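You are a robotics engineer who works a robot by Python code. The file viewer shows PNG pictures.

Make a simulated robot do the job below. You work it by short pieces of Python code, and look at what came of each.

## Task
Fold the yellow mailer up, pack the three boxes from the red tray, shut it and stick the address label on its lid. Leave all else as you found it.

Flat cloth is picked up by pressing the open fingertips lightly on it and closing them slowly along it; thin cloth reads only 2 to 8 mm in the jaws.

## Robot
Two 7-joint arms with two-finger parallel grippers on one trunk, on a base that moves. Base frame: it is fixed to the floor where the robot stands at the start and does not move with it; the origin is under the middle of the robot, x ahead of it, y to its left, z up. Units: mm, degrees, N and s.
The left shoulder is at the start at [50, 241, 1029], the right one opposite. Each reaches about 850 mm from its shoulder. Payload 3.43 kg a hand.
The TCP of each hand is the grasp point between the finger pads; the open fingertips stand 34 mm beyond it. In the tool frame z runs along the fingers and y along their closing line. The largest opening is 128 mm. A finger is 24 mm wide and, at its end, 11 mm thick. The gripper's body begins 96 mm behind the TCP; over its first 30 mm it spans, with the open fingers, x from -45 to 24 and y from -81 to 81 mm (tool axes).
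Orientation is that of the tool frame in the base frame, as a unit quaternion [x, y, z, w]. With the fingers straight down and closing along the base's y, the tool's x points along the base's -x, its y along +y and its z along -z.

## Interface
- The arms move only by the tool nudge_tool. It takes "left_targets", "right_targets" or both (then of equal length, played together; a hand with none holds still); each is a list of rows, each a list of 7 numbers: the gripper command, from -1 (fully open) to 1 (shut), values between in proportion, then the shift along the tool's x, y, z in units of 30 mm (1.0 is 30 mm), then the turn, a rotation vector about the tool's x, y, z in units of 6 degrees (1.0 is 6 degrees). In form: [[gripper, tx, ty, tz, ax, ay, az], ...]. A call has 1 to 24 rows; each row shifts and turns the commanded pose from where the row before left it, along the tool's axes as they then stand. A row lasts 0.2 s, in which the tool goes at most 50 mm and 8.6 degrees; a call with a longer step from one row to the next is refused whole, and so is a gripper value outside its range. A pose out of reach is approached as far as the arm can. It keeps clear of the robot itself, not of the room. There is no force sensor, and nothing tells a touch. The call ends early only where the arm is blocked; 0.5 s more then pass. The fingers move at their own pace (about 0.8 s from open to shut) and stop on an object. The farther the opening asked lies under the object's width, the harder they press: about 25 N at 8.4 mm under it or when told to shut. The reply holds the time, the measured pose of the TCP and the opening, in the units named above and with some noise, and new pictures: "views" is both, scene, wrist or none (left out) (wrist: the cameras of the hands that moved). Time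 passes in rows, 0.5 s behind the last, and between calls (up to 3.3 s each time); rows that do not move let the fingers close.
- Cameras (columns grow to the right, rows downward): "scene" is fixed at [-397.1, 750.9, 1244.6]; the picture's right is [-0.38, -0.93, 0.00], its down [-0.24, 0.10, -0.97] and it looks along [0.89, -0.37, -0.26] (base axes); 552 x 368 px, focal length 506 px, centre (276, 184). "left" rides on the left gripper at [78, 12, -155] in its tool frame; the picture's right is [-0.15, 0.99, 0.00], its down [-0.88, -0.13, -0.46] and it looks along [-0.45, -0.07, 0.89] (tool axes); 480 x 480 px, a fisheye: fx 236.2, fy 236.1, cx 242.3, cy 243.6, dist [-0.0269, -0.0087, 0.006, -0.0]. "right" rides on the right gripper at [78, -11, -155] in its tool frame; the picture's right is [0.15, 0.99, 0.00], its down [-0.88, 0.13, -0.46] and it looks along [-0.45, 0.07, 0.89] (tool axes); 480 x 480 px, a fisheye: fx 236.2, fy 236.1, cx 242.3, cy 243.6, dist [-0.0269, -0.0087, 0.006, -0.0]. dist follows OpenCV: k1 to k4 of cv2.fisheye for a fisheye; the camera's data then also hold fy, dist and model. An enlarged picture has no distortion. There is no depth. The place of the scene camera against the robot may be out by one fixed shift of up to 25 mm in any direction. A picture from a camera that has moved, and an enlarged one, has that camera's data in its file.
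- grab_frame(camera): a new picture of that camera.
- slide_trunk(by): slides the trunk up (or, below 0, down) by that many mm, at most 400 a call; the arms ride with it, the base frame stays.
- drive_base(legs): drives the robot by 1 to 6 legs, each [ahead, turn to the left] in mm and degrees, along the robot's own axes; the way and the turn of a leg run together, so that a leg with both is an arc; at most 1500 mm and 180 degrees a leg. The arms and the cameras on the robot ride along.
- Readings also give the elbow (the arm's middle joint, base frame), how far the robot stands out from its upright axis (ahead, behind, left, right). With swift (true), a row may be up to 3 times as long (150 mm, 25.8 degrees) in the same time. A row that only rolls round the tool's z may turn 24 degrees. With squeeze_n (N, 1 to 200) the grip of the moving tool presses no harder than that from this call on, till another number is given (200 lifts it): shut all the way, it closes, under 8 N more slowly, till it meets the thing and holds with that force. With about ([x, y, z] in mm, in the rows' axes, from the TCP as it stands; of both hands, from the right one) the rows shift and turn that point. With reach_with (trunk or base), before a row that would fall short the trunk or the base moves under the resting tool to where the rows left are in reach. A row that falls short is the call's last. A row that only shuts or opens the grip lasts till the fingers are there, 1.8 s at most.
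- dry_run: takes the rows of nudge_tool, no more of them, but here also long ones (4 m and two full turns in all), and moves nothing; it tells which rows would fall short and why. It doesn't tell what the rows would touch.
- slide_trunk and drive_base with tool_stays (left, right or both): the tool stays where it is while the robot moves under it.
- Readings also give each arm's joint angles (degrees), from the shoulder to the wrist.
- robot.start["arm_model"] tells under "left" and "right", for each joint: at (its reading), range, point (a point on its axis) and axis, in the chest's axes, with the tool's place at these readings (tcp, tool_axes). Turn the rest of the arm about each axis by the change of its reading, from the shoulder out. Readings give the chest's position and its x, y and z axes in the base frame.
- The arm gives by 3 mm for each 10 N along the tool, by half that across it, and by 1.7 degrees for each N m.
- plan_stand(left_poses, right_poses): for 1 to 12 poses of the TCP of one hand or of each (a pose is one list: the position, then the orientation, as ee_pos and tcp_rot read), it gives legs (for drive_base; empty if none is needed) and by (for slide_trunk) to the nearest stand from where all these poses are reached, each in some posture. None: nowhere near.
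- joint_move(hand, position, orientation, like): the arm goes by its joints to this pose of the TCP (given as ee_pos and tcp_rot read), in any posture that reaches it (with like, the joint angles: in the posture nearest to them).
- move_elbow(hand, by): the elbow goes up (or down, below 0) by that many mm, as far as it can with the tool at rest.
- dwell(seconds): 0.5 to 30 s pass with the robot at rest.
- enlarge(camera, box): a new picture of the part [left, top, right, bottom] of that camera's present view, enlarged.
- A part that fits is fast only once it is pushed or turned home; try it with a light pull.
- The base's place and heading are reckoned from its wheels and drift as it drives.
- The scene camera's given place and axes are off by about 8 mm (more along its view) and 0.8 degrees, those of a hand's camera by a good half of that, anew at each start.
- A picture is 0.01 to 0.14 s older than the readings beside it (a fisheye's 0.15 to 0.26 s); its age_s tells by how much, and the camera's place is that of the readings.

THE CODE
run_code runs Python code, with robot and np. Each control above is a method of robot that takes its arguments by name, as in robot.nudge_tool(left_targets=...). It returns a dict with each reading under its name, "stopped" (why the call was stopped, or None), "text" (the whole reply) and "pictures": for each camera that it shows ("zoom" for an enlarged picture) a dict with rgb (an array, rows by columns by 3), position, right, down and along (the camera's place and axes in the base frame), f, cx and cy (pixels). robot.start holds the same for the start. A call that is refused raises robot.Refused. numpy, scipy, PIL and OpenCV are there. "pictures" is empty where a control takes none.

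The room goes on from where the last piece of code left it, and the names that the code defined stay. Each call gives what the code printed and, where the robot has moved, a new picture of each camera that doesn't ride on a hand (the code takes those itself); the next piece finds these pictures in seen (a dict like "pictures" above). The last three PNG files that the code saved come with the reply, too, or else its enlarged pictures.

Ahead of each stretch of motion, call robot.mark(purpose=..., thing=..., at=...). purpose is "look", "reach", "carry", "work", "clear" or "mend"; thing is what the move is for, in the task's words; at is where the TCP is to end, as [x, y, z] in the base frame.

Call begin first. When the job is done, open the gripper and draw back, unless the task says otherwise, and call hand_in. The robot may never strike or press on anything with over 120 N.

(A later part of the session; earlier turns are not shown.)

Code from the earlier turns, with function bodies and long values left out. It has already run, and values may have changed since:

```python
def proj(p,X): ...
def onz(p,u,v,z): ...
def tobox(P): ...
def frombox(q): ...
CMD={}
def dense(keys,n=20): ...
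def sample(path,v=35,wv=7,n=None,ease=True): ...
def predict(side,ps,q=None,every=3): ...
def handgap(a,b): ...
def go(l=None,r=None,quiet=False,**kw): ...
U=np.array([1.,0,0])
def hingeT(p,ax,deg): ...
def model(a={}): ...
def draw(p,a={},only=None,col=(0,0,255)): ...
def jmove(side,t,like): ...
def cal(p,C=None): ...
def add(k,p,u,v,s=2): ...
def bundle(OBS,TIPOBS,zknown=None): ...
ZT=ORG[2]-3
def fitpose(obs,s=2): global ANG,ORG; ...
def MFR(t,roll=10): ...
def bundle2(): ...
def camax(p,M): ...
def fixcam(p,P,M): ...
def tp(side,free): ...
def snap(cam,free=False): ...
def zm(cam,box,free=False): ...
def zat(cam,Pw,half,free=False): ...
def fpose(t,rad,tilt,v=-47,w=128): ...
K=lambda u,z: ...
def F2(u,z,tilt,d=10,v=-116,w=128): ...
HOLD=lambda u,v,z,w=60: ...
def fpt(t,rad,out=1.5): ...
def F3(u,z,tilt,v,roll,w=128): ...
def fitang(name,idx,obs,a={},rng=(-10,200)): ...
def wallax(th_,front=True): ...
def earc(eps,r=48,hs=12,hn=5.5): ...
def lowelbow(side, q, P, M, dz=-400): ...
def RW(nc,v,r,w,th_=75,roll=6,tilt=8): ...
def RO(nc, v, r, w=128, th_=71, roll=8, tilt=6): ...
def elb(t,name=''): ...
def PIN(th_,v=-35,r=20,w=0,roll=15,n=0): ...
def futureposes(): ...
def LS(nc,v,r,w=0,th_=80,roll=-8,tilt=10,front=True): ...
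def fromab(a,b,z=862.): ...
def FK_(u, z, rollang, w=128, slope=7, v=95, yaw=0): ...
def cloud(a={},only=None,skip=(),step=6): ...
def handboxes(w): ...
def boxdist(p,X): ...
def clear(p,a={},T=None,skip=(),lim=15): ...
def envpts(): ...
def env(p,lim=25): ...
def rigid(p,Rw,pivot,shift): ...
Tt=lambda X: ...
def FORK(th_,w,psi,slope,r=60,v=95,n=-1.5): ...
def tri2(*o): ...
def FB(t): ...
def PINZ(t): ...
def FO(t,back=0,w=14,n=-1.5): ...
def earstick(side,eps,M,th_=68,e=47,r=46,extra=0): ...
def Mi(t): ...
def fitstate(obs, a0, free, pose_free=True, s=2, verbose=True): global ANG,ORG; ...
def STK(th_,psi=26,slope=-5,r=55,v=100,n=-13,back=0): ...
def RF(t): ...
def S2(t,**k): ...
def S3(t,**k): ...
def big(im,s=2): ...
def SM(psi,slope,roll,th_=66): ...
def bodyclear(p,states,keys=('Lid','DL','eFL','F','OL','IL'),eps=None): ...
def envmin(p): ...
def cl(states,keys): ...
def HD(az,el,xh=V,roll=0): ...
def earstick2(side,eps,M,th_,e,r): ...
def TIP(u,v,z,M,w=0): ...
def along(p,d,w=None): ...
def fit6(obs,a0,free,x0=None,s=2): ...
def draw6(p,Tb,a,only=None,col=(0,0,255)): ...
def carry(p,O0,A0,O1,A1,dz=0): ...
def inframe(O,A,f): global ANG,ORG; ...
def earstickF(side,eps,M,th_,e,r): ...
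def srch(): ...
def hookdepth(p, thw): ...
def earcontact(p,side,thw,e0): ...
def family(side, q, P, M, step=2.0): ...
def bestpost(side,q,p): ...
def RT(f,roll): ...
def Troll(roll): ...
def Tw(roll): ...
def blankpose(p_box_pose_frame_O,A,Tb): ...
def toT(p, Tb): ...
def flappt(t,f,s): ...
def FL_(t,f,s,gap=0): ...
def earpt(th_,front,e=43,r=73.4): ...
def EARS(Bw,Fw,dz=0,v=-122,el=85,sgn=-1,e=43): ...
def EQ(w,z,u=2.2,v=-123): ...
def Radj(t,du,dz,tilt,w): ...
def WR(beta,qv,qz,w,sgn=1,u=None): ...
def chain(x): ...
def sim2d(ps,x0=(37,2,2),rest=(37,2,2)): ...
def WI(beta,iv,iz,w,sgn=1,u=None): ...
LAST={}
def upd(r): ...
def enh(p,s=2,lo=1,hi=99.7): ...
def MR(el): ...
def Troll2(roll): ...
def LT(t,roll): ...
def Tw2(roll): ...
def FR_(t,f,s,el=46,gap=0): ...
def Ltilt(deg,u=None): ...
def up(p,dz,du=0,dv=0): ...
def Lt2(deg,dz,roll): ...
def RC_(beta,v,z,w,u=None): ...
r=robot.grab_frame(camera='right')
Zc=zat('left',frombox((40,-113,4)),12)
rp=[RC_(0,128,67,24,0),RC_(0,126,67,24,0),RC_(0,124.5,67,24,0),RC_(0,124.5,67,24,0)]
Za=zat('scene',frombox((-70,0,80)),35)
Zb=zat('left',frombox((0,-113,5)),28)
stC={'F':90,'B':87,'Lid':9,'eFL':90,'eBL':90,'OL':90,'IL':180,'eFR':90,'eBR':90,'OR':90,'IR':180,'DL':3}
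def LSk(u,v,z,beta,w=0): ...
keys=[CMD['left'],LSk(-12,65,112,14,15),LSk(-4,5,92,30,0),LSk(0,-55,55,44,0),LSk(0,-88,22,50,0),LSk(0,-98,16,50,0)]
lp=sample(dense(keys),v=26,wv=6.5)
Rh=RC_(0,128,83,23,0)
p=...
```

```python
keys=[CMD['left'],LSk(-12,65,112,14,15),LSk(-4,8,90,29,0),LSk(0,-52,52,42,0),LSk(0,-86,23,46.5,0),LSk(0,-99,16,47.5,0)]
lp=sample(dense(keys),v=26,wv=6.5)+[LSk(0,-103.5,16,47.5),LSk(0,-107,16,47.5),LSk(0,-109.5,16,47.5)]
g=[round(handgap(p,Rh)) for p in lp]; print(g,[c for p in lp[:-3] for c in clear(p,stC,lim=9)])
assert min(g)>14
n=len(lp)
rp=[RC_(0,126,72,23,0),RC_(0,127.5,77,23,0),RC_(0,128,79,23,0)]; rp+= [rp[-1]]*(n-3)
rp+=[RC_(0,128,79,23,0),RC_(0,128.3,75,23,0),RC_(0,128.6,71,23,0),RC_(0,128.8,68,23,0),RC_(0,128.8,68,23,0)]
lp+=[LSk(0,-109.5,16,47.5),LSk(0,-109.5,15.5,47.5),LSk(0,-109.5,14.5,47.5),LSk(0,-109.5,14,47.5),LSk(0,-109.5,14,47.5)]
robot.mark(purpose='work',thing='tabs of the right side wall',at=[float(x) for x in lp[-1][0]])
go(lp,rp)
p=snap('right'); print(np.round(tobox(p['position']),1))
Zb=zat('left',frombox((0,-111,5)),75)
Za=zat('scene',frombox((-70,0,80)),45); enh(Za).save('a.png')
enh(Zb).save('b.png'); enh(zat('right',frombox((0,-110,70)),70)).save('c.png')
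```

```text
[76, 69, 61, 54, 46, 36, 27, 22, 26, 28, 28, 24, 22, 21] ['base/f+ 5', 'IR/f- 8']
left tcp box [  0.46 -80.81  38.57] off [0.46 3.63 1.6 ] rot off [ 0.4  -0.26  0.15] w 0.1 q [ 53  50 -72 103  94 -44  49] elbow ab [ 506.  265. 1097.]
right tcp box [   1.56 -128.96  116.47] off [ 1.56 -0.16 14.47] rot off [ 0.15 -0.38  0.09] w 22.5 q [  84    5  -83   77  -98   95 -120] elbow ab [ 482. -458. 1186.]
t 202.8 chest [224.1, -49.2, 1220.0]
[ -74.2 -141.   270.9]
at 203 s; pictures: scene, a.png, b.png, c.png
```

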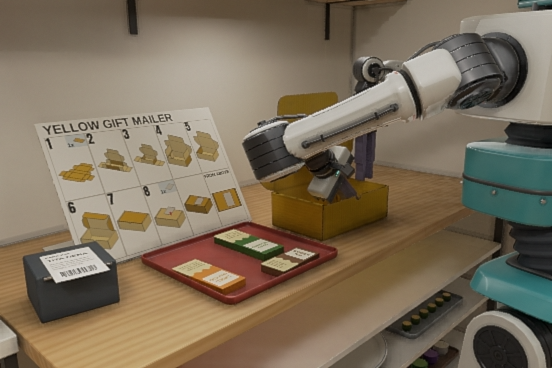

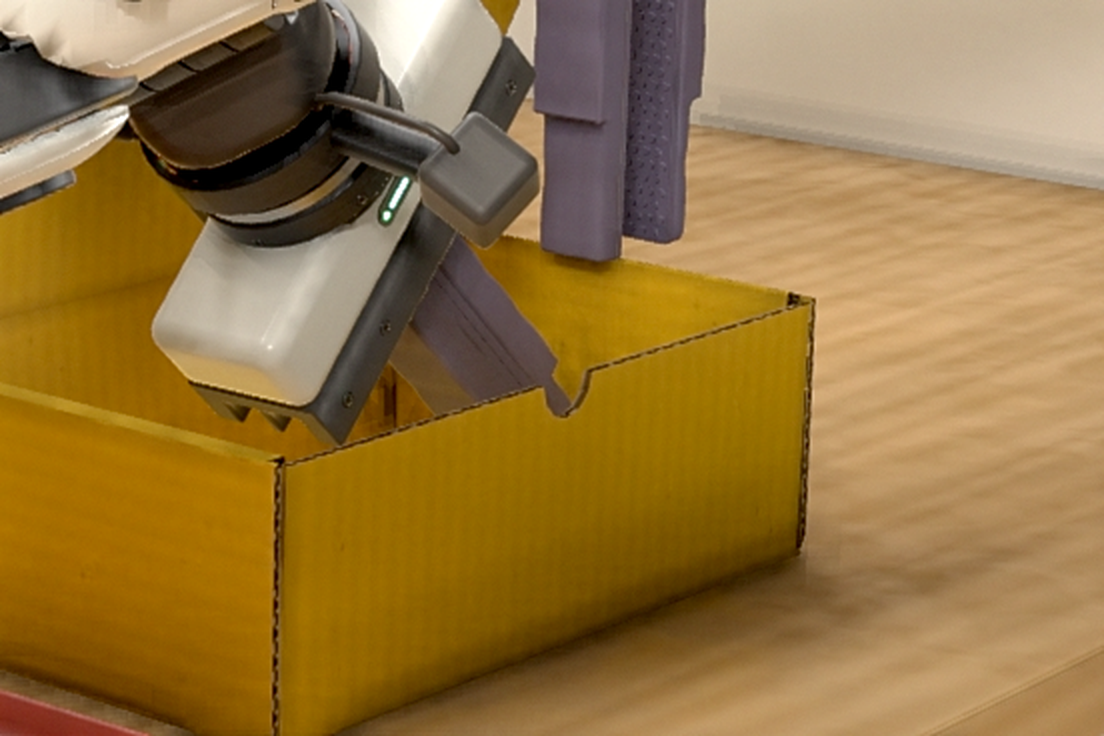

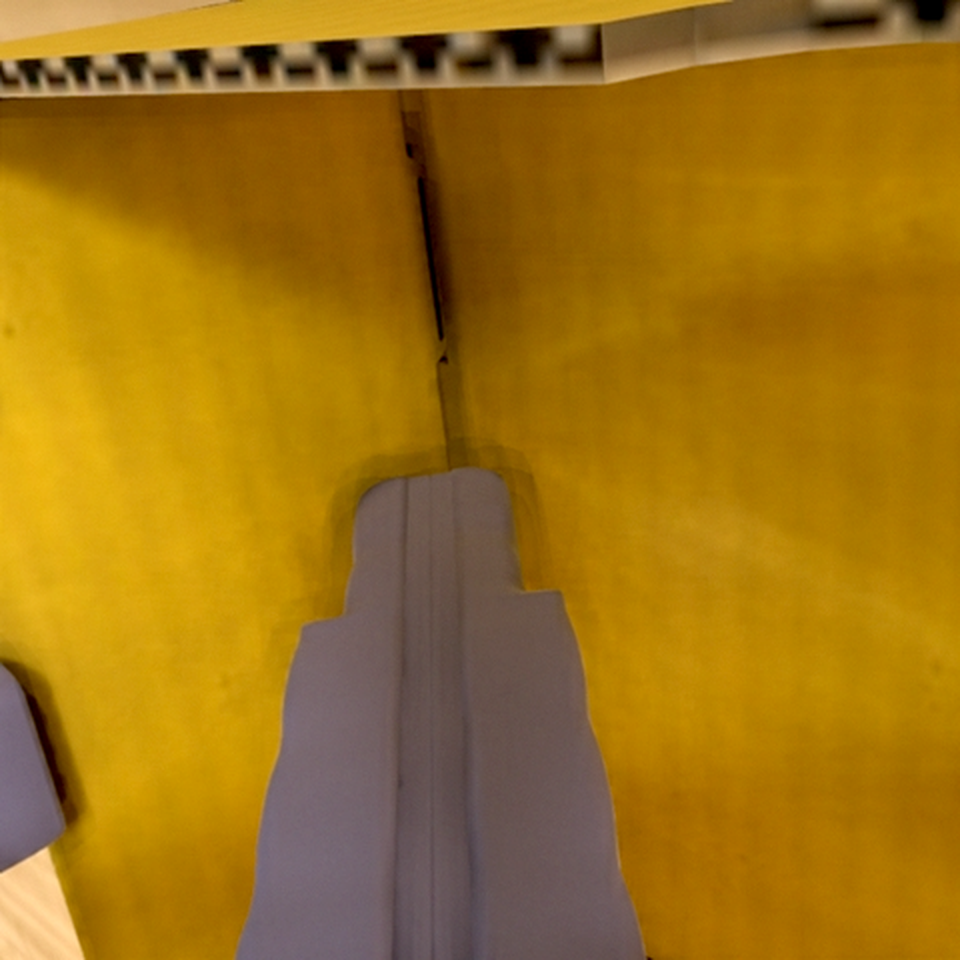

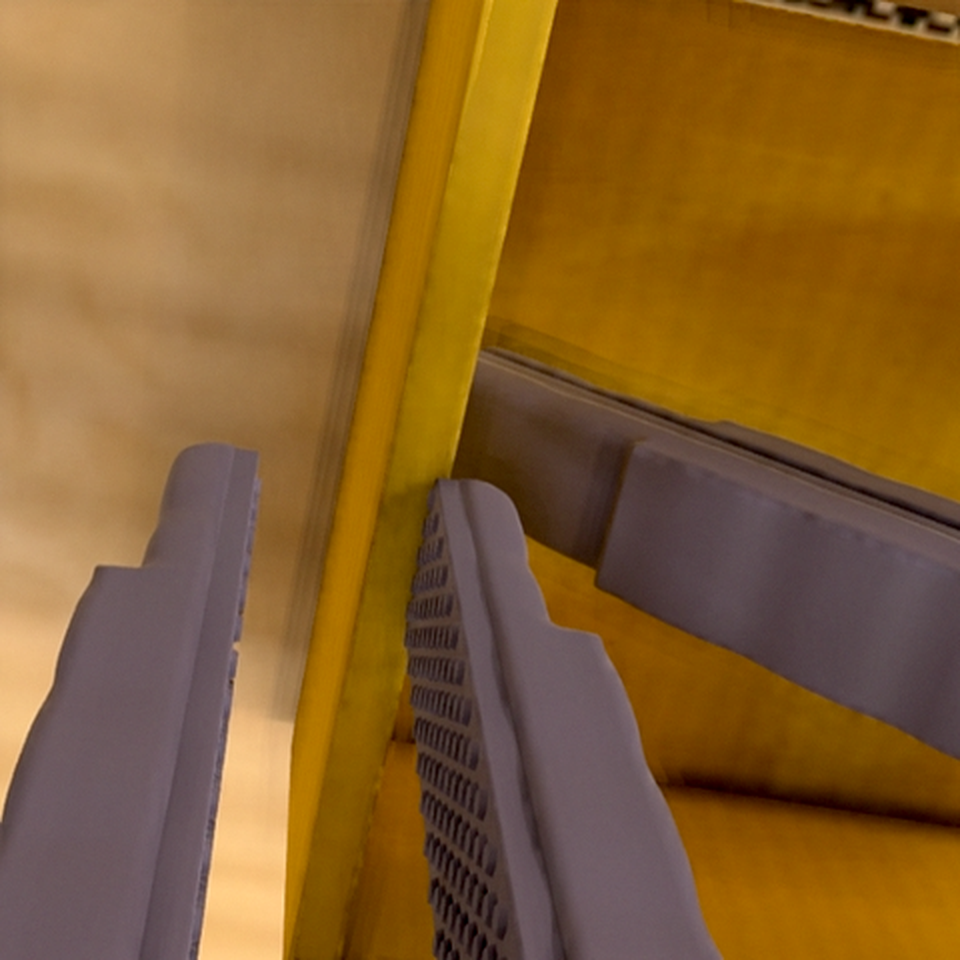

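```python
Zb=zat('left',frombox((-40,-113,4)),22); enh(Zb).save('a.png')
Zd=zat('left',frombox((-56,-113,4)),10); enh(Zd).save('b.png')
enh(snap('left')).save('c.png')
print(np.round(tobox(Zb['position'])))
```

```text
[-80.  38. 137.]
at 203 s; pictures: a.png, b.png, c.png
```

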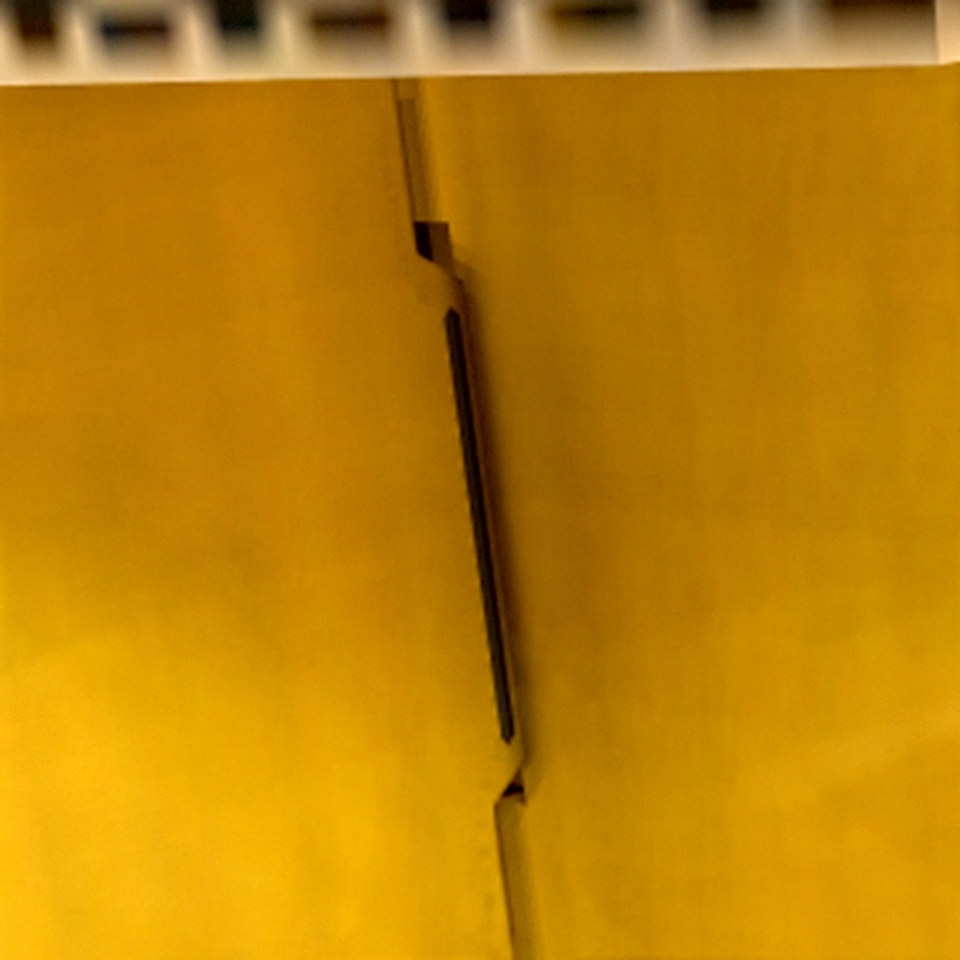

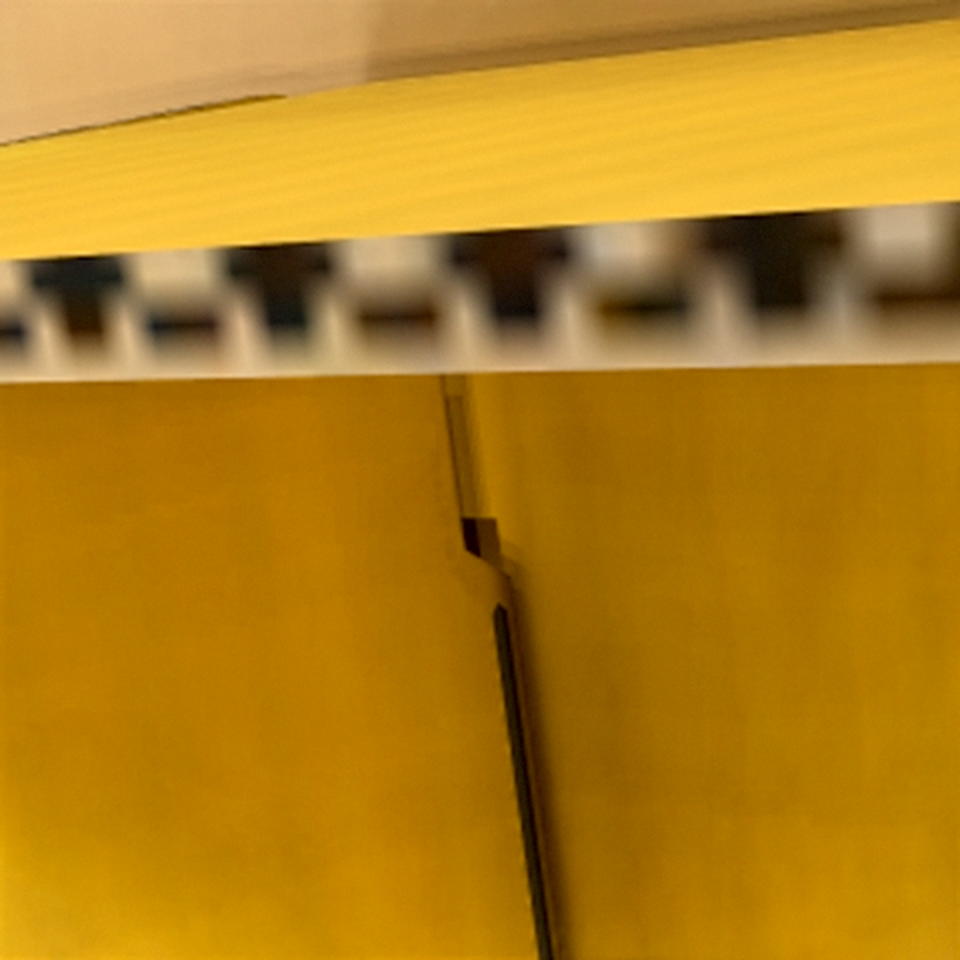

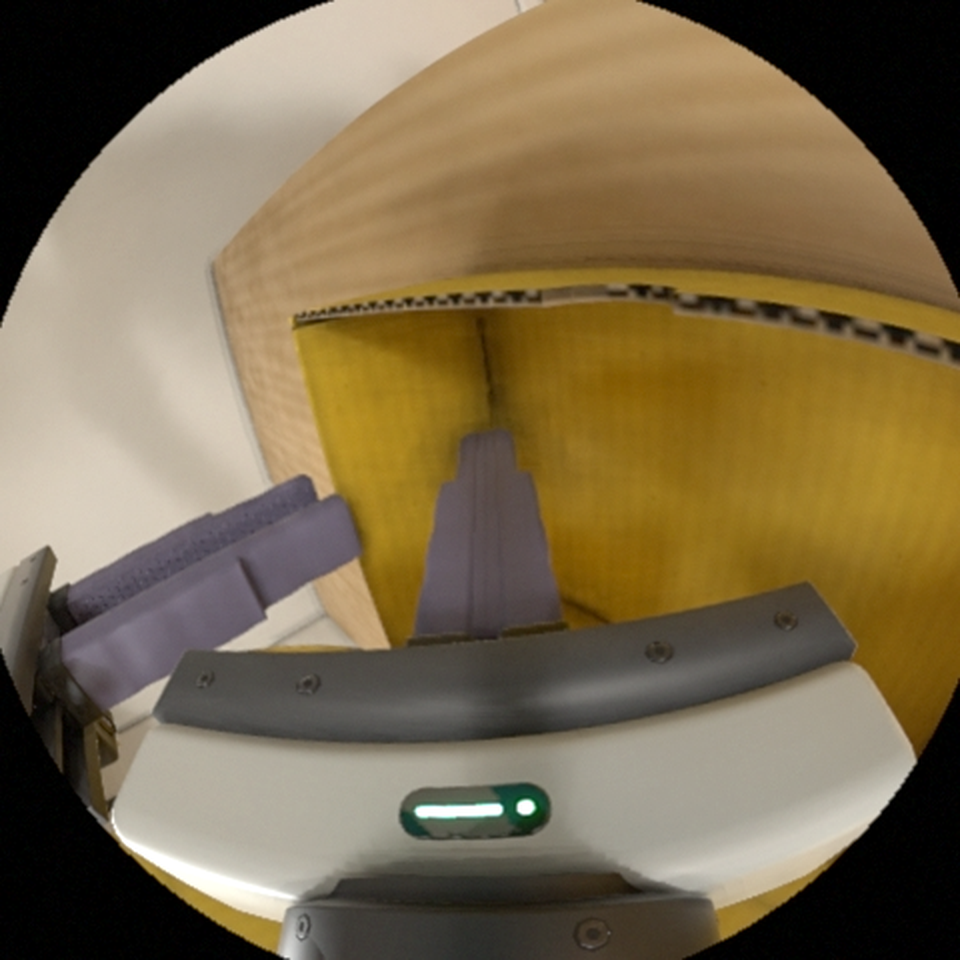

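```python
lp=[LSk(0,-111,15.2,47.5),LSk(0,-113.5,16.7,47.5),LSk(0,-115.5,17.7,47.5),LSk(0,-115.5,17.7,47.5)]
rp=[RC_(0,128,70,23,0),RC_(0,127,71.5,23,0),RC_(0,126.3,72.5,23,0),RC_(0,126.3,72.5,23,0)]
robot.mark(purpose='work',thing='tabs of the right side wall',at=[float(x) for x in lp[-1][0]])
go(lp,rp)
p=snap('right'); print(np.round(tobox(p['position']),1))
Zb=zat('left',frombox((-40,-113,4)),26); enh(Zb).save('a.png')
enh(zat('right',frombox((0,-110,70)),70)).save('c.png')
```

```text
left tcp box [  0.96 -83.34  38.97] off [ 0.96  7.09 -1.7 ] rot off [ 0.69 -0.11  0.06] w 0.1 q [ 53  50 -72 104  93 -44  50] elbow ab [ 509.  264. 1096.]
right tcp box [   1.73 -128.6   116.57] off [ 1.73 -2.3  10.07] rot off [-0.18 -0.31  0.2 ] w 21.8 q [  84    4  -83   77  -98   95 -120] elbow ab [ 484. -459. 1187.]
t 203.7 chest [225.9, -49.3, 1219.1]
[ -74.5 -138.9  271.7]
at 204 s; pictures: scene, a.png, c.png
```

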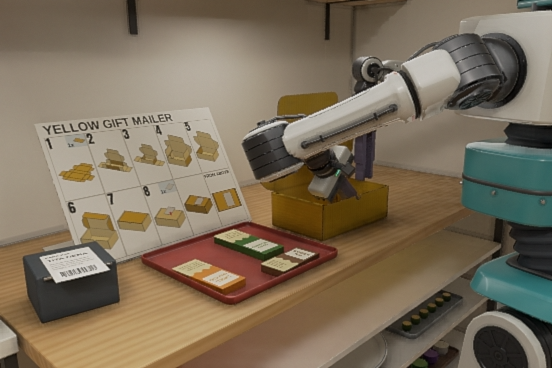

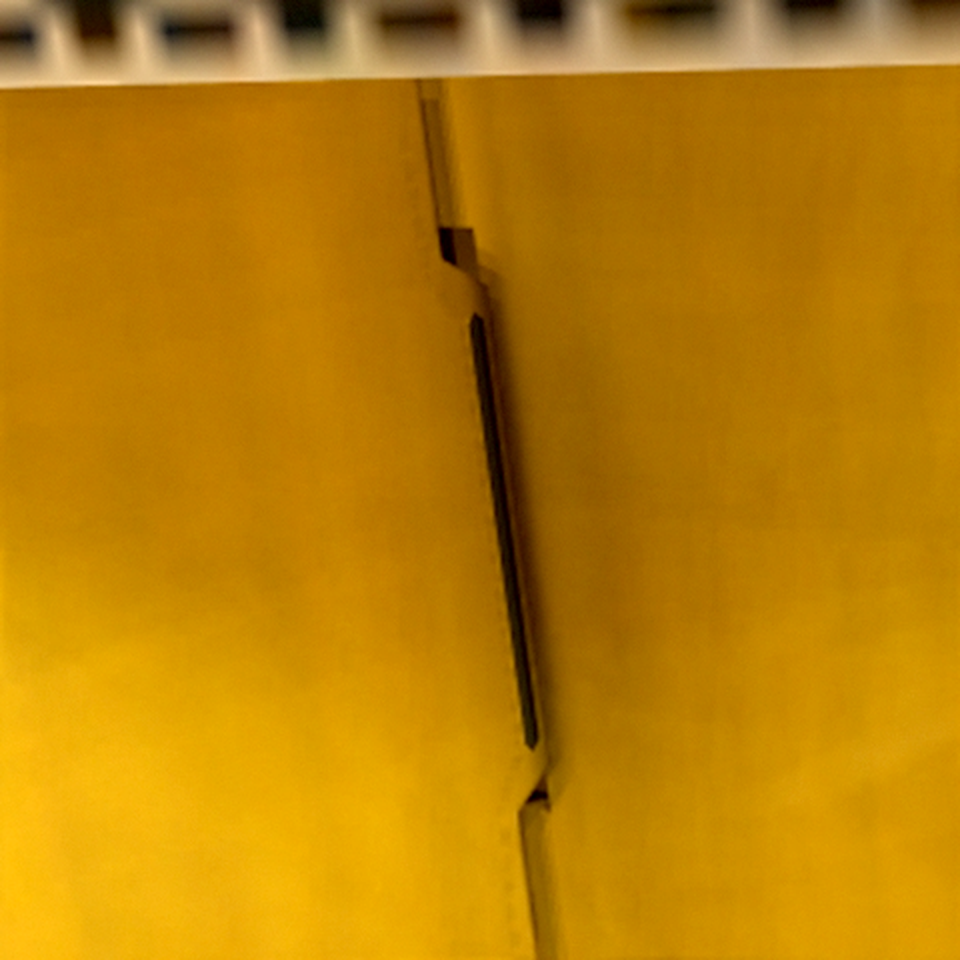

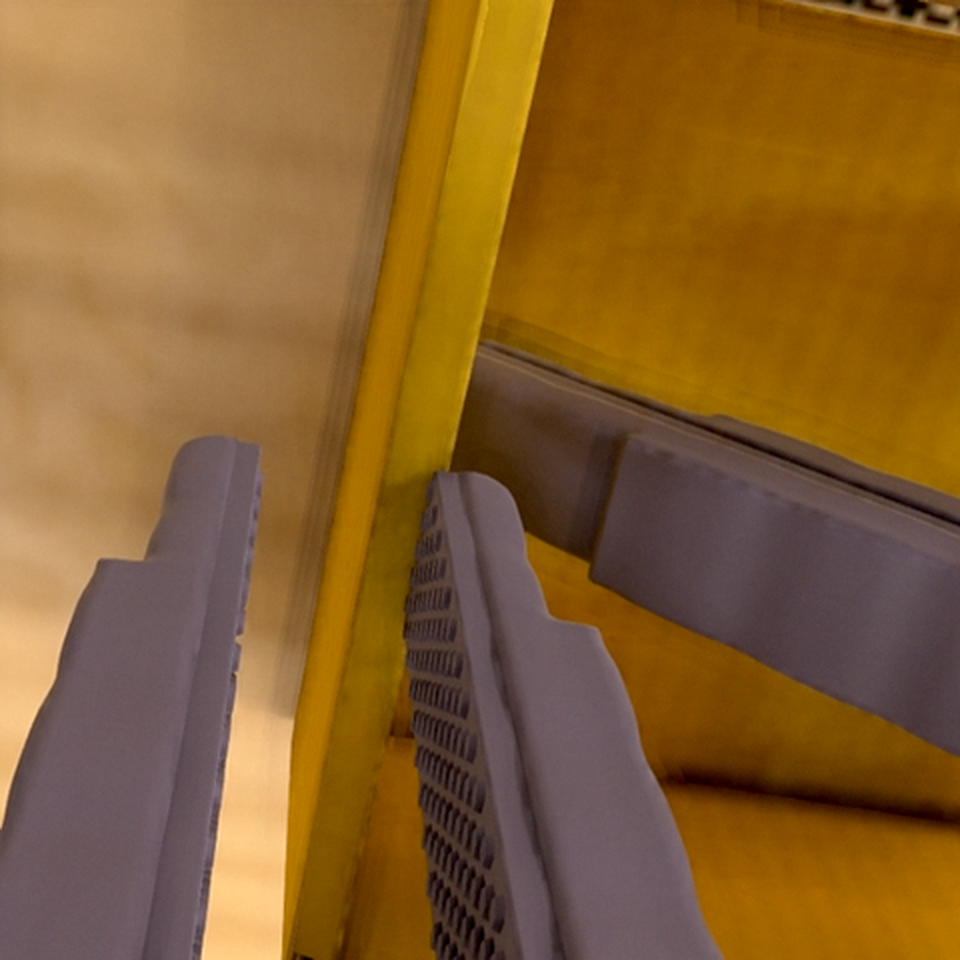

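```python
lp=[LSk(0,-115.5,16,47.5),LSk(0,-116,14,47.5),LSk(0,-116.5,12,47.5),LSk(0,-116.5,11.5,47.5),LSk(0,-116.5,11.5,47.5)]
rp=[RC_(0,126.5,69,23,0),RC_(0,127,65,23,0),RC_(0,127.3,62,23,0),RC_(0,127.3,61,23,0),RC_(0,127.3,61,23,0)]
robot.mark(purpose='work',thing='tabs of the right side wall',at=[float(x) for x in rp[-1][0]])
go(lp,rp)
p=snap('right'); print(np.round(tobox(p['position']),1))
Zb=zat('left',frombox((-40,-113,4)),26); enh(Zb).save('a.png')
enh(zat('scene',frombox((-70,0,80)),35)).save('b.png')
enh(zat('right',frombox((0,-110,70)),70)).save('c.png')
```

```text
left tcp box [  0.88 -83.74  38.57] off [0.88 7.69 4.1 ] rot off [ 0.13 -0.31  0.2 ] w 0.1 q [ 53  50 -72 103  94 -44  49] elbow ab [ 506.  265. 1094.]
right tcp box [   1.64 -128.56  116.17] off [ 1.64 -1.26 21.17] rot off [ 0.18 -0.27  0.2 ] w 21.6 q [  84    4  -83   77  -98   95 -120] elbow ab [ 484. -462. 1188.]
t 204.8 chest [223.8, -50.5, 1219.3]
[ -74.2 -139.1  271.7]
at 205 s; pictures: scene, a.png, b.png, c.png
```

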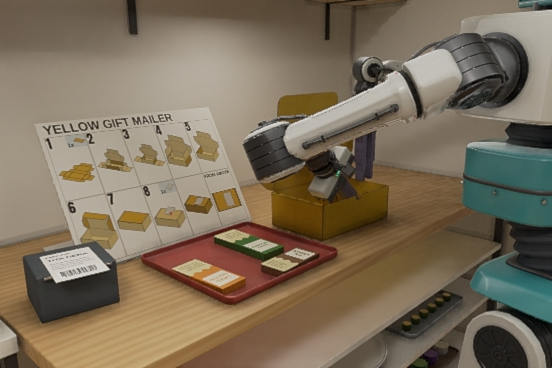

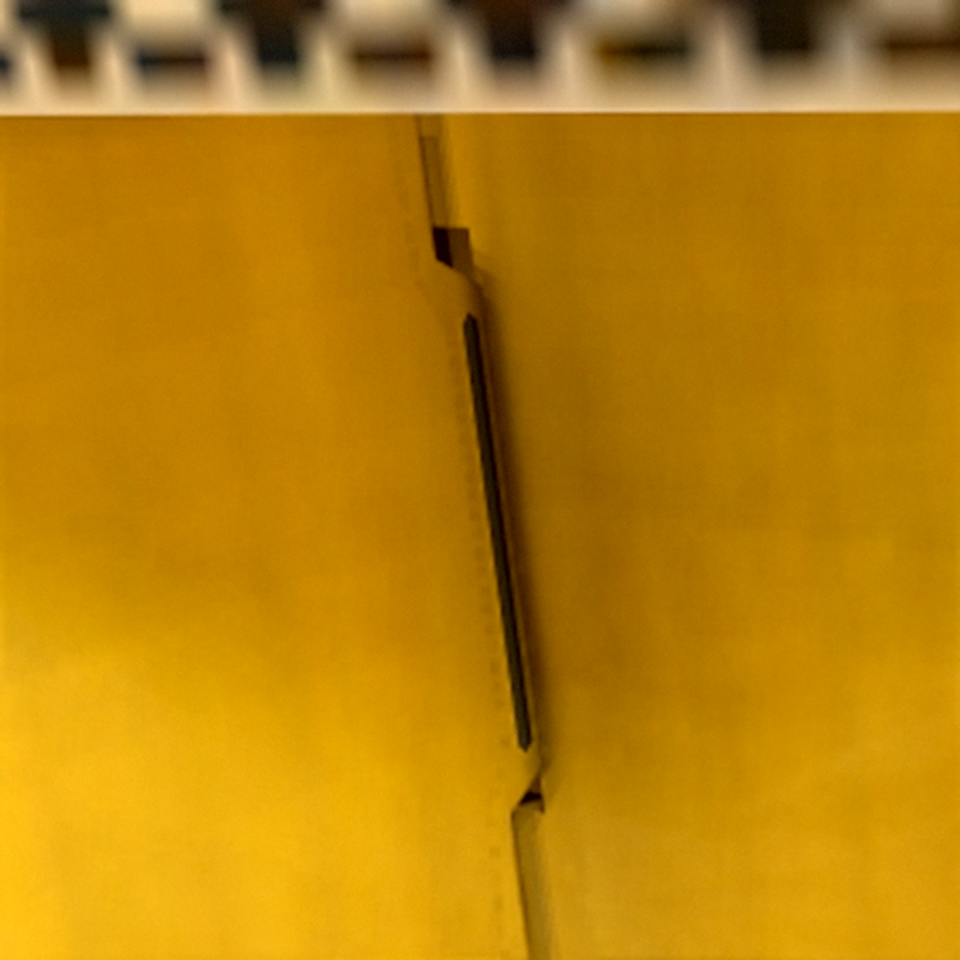

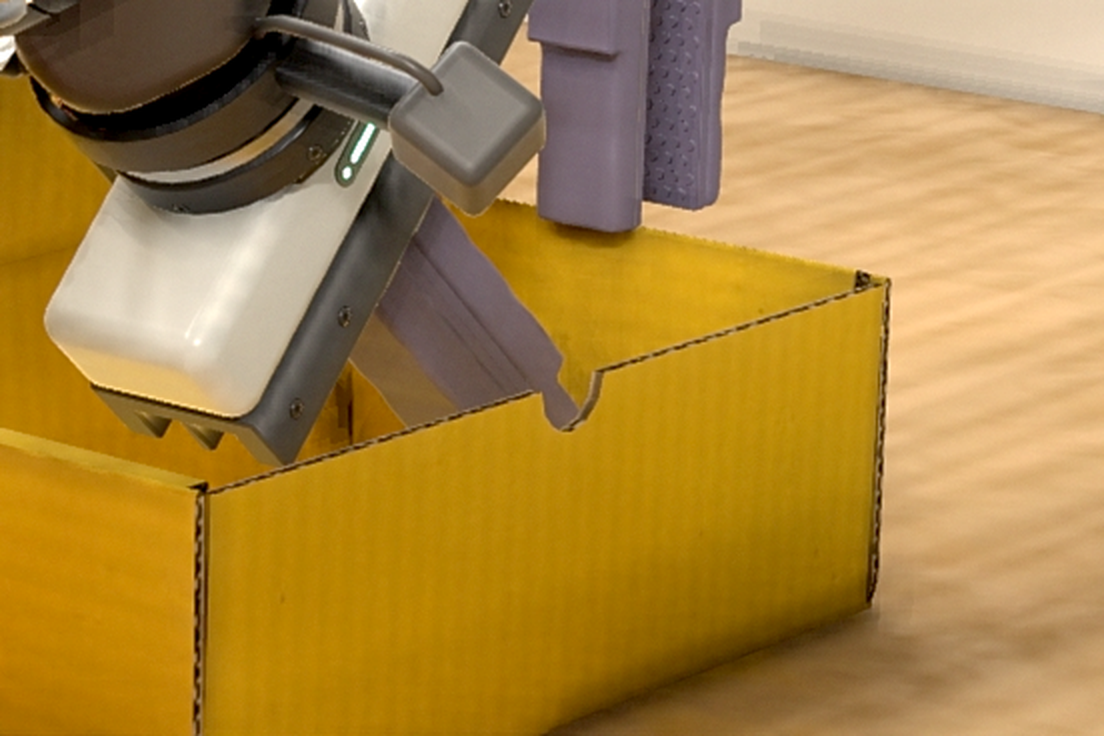

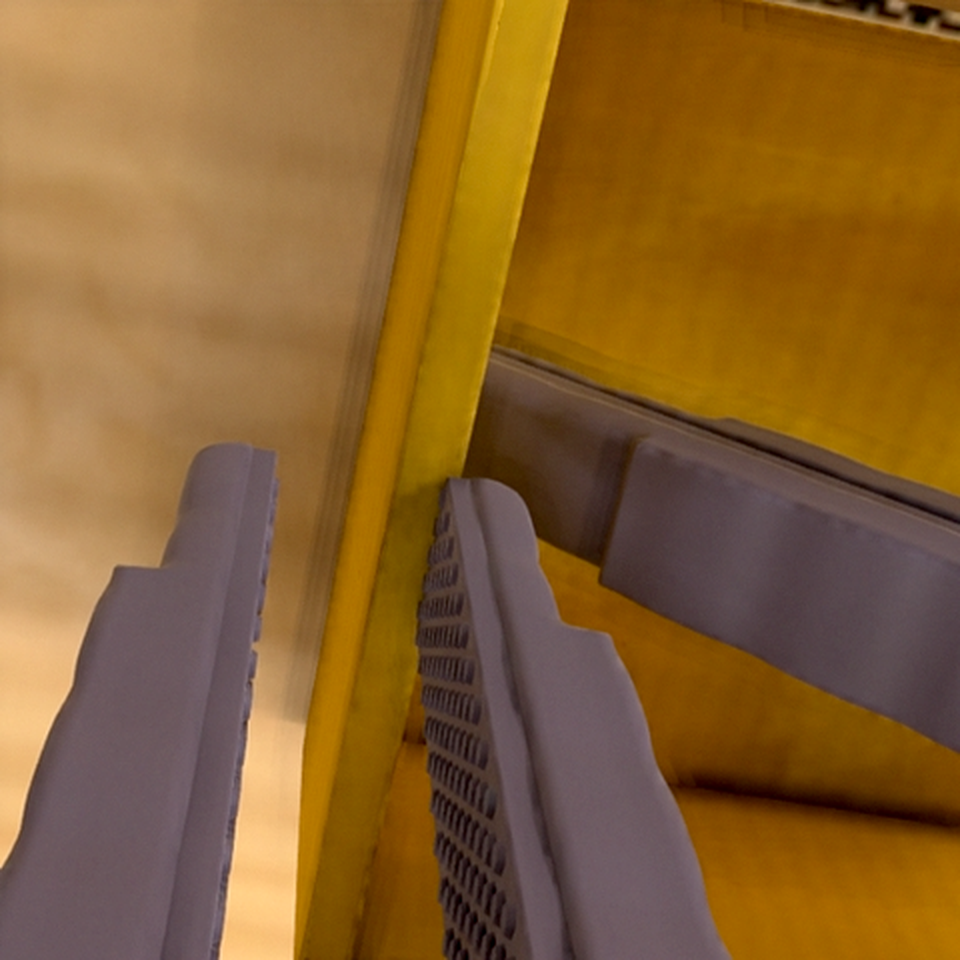

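```python
lp=[LSk(0,-113,14,47.5),LSk(0,-109.5,16,47.5),LSk(0,-107.5,16.5,47.5)]+[LSk(0,-107.5,16.5,47.5)]*5+[LSk(0,-110.5,16.7,47.5),LSk(0,-114.5,17,47.5),LSk(0,-118,17.3,47.5),LSk(0,-120.5,17.5,47.5),LSk(0,-120.5,17.5,47.5)]
rp=[RC_(0,128,68,23,0),RC_(0,128.5,77,23,0),RC_(0,129.5,87,17,0),RC_(0,135,90,7,0),RC_(0,140,88,0,0),RC_(0,141,80,0,0),RC_(0,140.5,72,0,0),RC_(0,138.5,70,0,0),RC_(0,135.5,70,0,0),RC_(0,132.5,70,0,0),RC_(0,130,70,0,0),RC_(0,128.5,70,0,0),RC_(0,128.5,70,0,0)]
print([round(handgap(a,b)) for a,b in zip(lp,rp)], handgap(LSk(0,-110,16,47.5),RC_(0,136,70,0,0)))
```

```text
[9, 16, 25, 31, 33, 29, 22, 19, 16, 11, 6, 3, 3] 16.78625184823645
at 205 s; pictures: none, as the robot has not moved
```

```python
rp=[RC_(0,128,68,23,0),RC_(0,128.5,77,23,0),RC_(1,129.5,87,17,0),RC_(4,135,90,7,0),RC_(7,140,88,0,0),RC_(8,141,80,0,0),RC_(8,140,71,0,0),RC_(8,138,68,0,0),RC_(8,135,68,0,0),RC_(8,132,68,0,0),RC_(8,129.5,68,0,0),RC_(8,128,68,0,0),RC_(8,128,68,0,0)]
robot.mark(purpose='work',thing='inner wall of the right side, out against the ears',at=[float(x) for x in lp[-1][0]])
go(lp,rp)
Zb=zat('left',frombox((-40,-115,4)),26); enh(Zb).save('a.png')
enh(zat('scene',frombox((-70,0,80)),35)).save('b.png')
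enh(zat('right',frombox((0,-110,70)),70)).save('c.png')
```

```text
left tcp box [  1.07 -87.45  39.77] off [ 1.07  7.98 -0.7 ] rot off [ 0.69 -0.11  0.06] w 0.1 q [ 53  49 -72 104  92 -45  51] elbow ab [ 510.  261. 1096.]
right tcp box [   2.42 -139.67  103.27] off [ 2.42 -6.94  1.6 ] rot off [-1.59 -0.2  -0.24] w 0.0 q [  80   10  -81   81  -97   90 -122] elbow ab [ 470. -489. 1172.]
t 207.5 chest [227.0, -49.1, 1218.8]
at 208 s; pictures: scene, a.png, b.png, c.png
```

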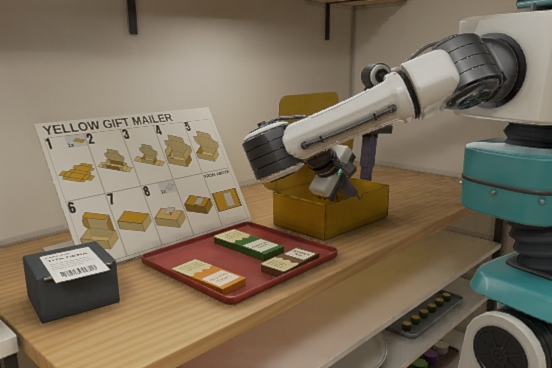

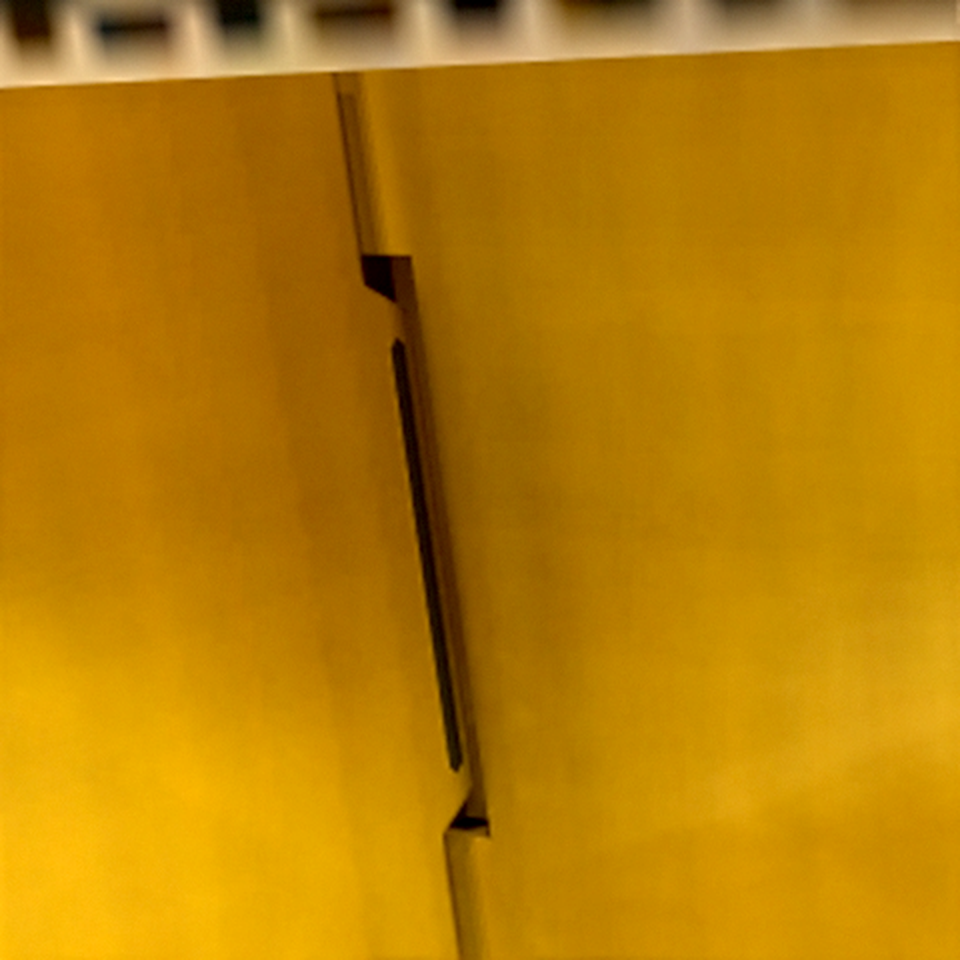

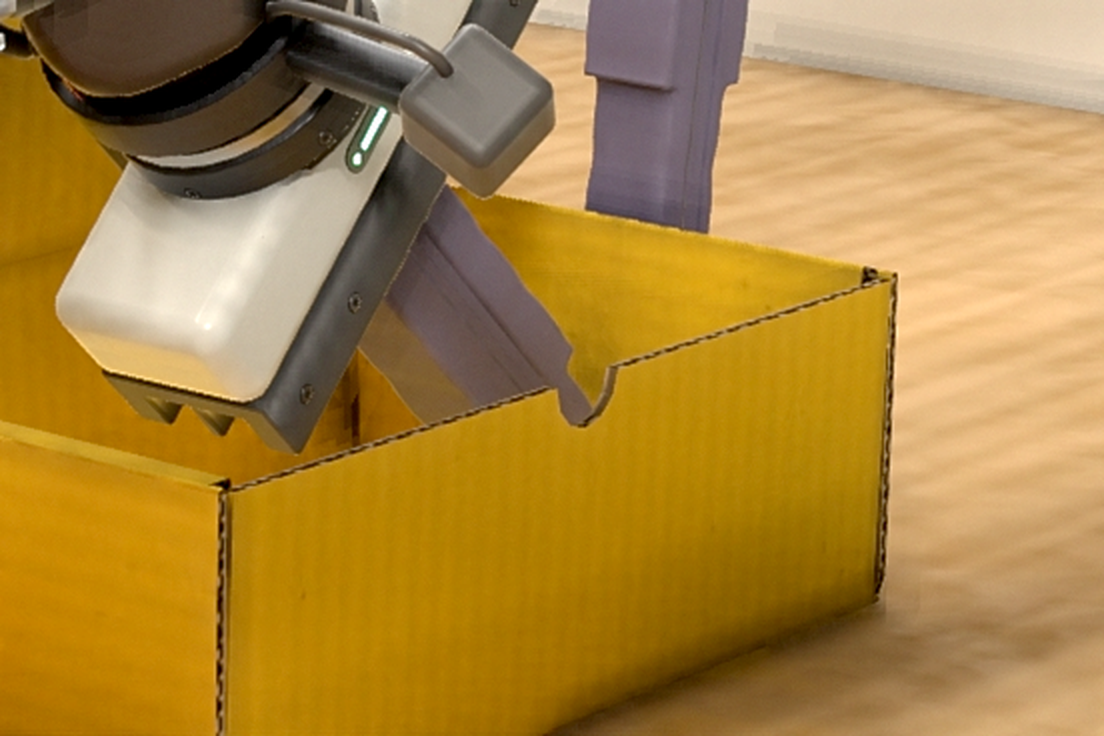

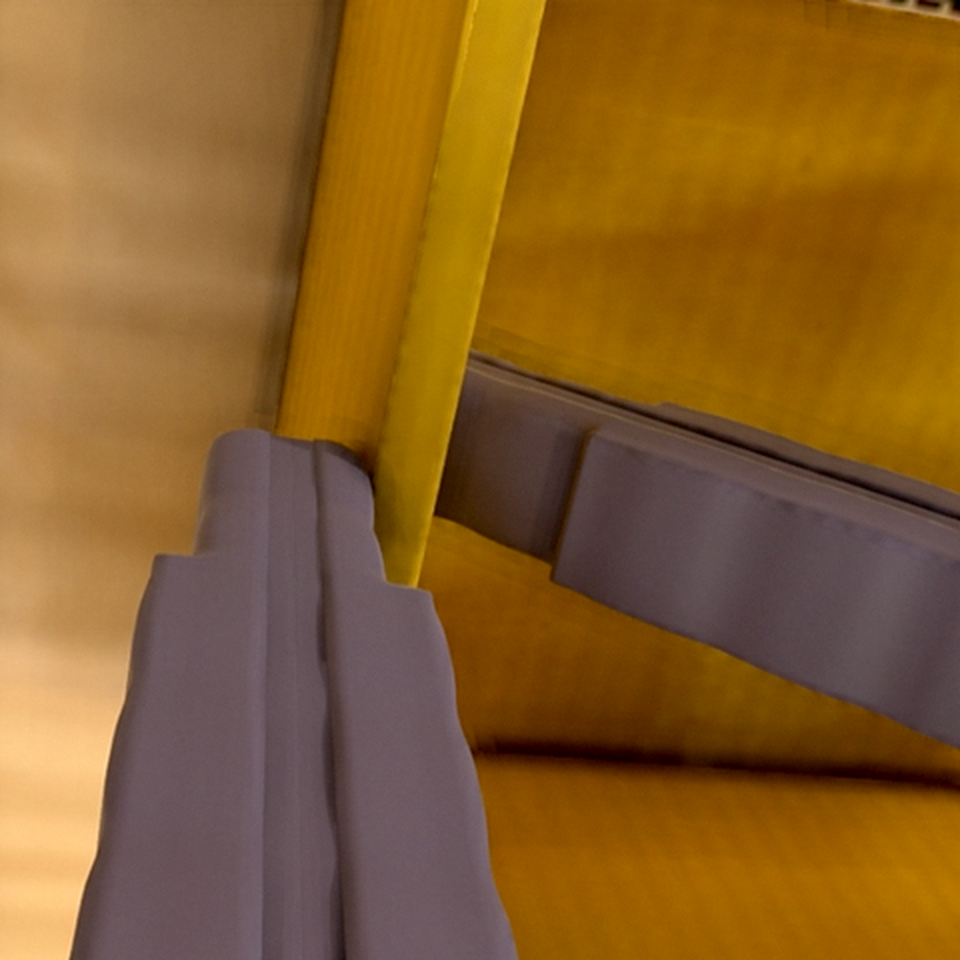

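```python
lp=[LSk(0,-121,15.5,47.5),LSk(0,-121.7,13,47.5),LSk(0,-122.5,10.5,47.5),LSk(0,-123,9,47.5),LSk(0,-123,9,47.5)]
rp=[RC_(8,128,67.5,0,0),RC_(8,128,67,0,0)]+[RC_(8,128,66.5,0,0)]*3
robot.mark(purpose='work',thing='tabs of the right side wall',at=[float(x) for x in lp[-1][0]])
go(lp,rp)
Zb=zat('left',frombox((-40,-115,4)),26); enh(Zb).save('a.png')
enh(zat('scene',frombox((-70,0,80)),35)).save('b.png')
```

```text
left tcp box [  1.26 -88.97  39.47] off [1.26 8.97 7.5 ] rot off [ 0.04 -0.23  0.04] w 0.1 q [ 53  49 -72 103  93 -44  50] elbow ab [ 505.  261. 1090.]
right tcp box [   2.32 -139.41  103.17] off [ 2.32 -6.68  3.  ] rot off [-1.73 -0.27 -0.49] w 0.0 q [  80   10  -81   81  -97   90 -122] elbow ab [ 470. -489. 1172.]
t 208.6 chest [224.9, -49.1, 1219.7]
at 209 s; pictures: scene, a.png, b.png
```

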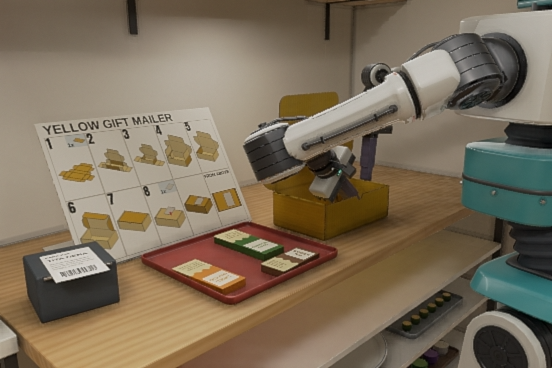

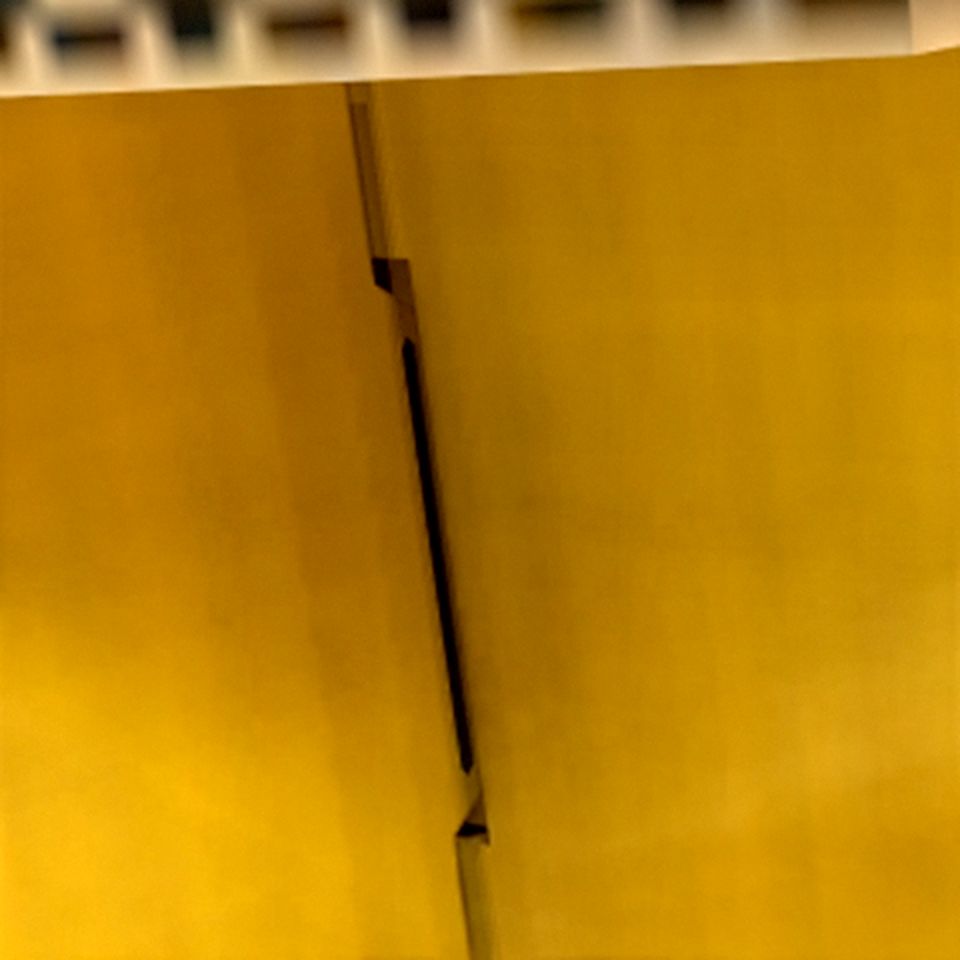

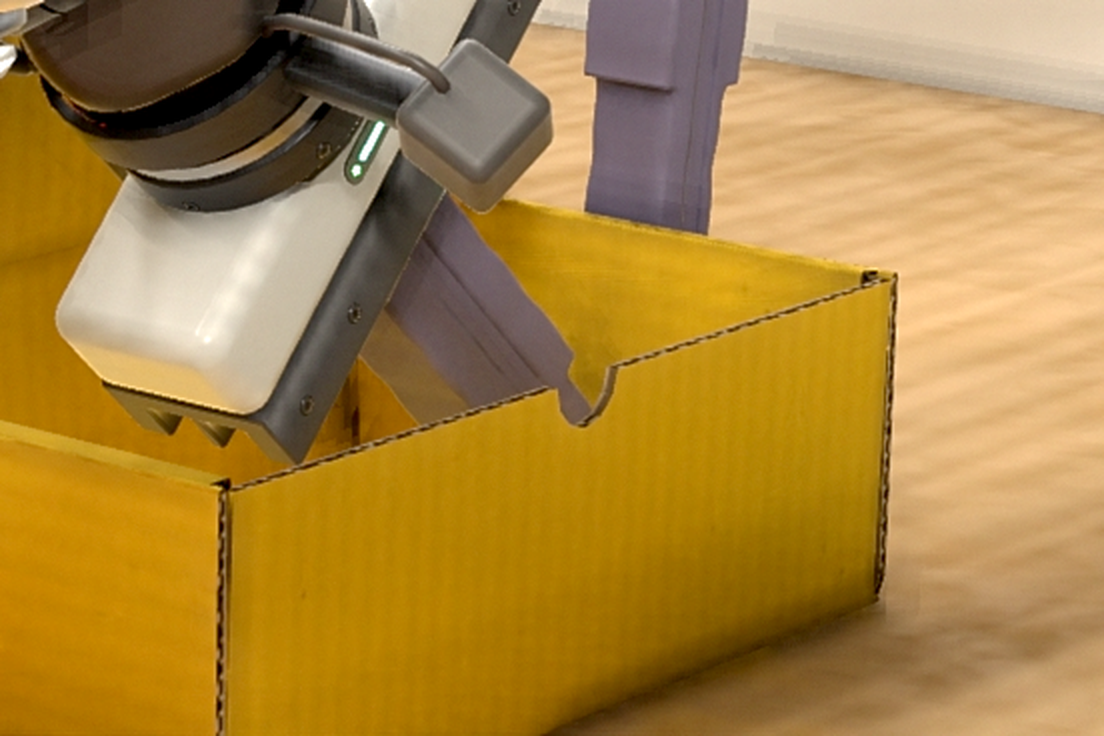

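```python
Zc=zat('right',frombox((-20,-122,80)),60); enh(Zc).save('c.png')
a=Zc['rgb'].astype(float)
for u in (-60,-40,-20):
    vs=np.arange(-134,-110,0.5); px=proj(Zc,[frombox((u,v,82)) for v in vs])
    from scipy.ndimage import map_coordinates
    g=map_coordinates(a[...,1],[px[:,1],px[:,0]],order=1); r_=map_coordinates(a[...,0],[px[:,1],px[:,0]],order=1)
    print(u,[(v,round(x/y,2)) for v,x,y in zip(vs,g,r_)][::2])
```

```text
-60 [(np.float64(-134.0), np.float64(0.65)), (np.float64(-133.0), np.float64(0.66)), (np.float64(-132.0), np.float64(0.66)), (np.float64(-131.0), np.float64(0.65)), (np.float64(-130.0), np.float64(0.66)), (np.float64(-129.0), np.float64(0.67)), (np.float64(-128.0), np.float64(0.67)), (np.float64(-127.0), np.float64(0.67)), (np.float64(-126.0), np.float64(0.66)), (np.float64(-125.0), np.float64(0.67)), (np.float64(-124.0), np.float64(0.74)), (np.float64(-123.0), np.float64(0.75)), (np.float64(-122.0), np.float64(0.74)), (np.float64(-121.0), np.float64(0.74)), (np.float64(-120.0), np.float64(0.75)), (np.float64(-119.0), np.float64(0.75)), (np.float64(-118.0), np.float64(0.75)), (np.float64(-117.0), np.float64(0.75)), (np.float64(-116.0), np.float64(0.75)), (np.float64(-115.0), np.float64(0.63)), (np.float64(-114.0), np.float64(0.63)), (np.float64(-113.0), np.float64(0.64)), (np.float64(-112.0), np.float64(0.63)), (np.float64(-111.0), np.float64(0.64))]
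-40 [(np.float64(-134.0), np.float64(0.66)), (np.float64(-133.0), np.float64(0.66)), (np.float64(-132.0), np.float64(0.67)), (np.float64(-131.0), np.float64(0.65)), (np.float64(-130.0), np.float64(0.66)), (np.float64(-129.0), np.float64(0.66)), (np.float64(-128.0), np.float64(0.66)), (np.float64(-127.0), np.float64(0.66)), (np.float64(-126.0), np.float64(0.65)), (np.float64(-125.0), np.float64(0.68)), (np.float64(-124.0), np.float64(0.72)), (np.float64(-123.0), np.float64(0.72)), (np.float64(-122.0), np.float64(0.72)), (np.float64(-121.0), np.float64(0.73)), (np.float64(-120.0), np.float64(0.73)), (np.float64(-119.0), np.float64(0.73)), (np.float64(-118.0), np.float64(0.73)), (np.float64(-117.0), np.float64(0.73)), (np.float64(-116.0), np.float64(0.71)), (np.float64(-115.0), np.float64(0.66)), (np.float64(-114.0), np.float64(0.66)), (np.float64(-113.0), np.float64(0.65)), (np.float64(-112.0), np.float64(0.66)), (np.float64(-111.0), np.float64(0.65))]
-20 [(np.float64(-134.0), np.float64(0.66)), (np.float64(-133.0), np.float64(0.66)), (np.float64(-132.0), np.float64(0.66)), (np.float64(-131.0), np.float64(0.66)), (np.float64(-130.0), np.float64(0.65)), (np.float64(-129.0), np.float64(0.66)), (np.float64(-128.0), np.float64(0.65)), (np.float64(-127.0), np.float64(0.65)), (np.float64(-126.0), np.float64(0.64)), (np.float64(-125.0), np.float64(0.69)), (np.float64(-124.0), np.float64(0.75)), (np.float64(-123.0), np.float64(0.74)), (np.float64(-122.0), np.float64(0.73)), (np.float64(-121.0), np.float64(0.75)), (np.float64(-120.0), np.float64(0.74)), (np.float64(-119.0), np.float64(0.75)), (np.float64(-118.0), np.float64(0.75)), (np.float64(-117.0), np.float64(0.74)), (np.float64(-116.0), np.float64(0.71)), (np.float64(-115.0), np.float64(0.75)), (np.float64(-114.0), np.float64(0.76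)), (np.float64(-113.0), np.float64(0.78)), (np.float64(-112.0), np.float64(0.74)), (np.float64(-111.0), np.float64(0.76))]
at 209 s; pictures: c.png
```

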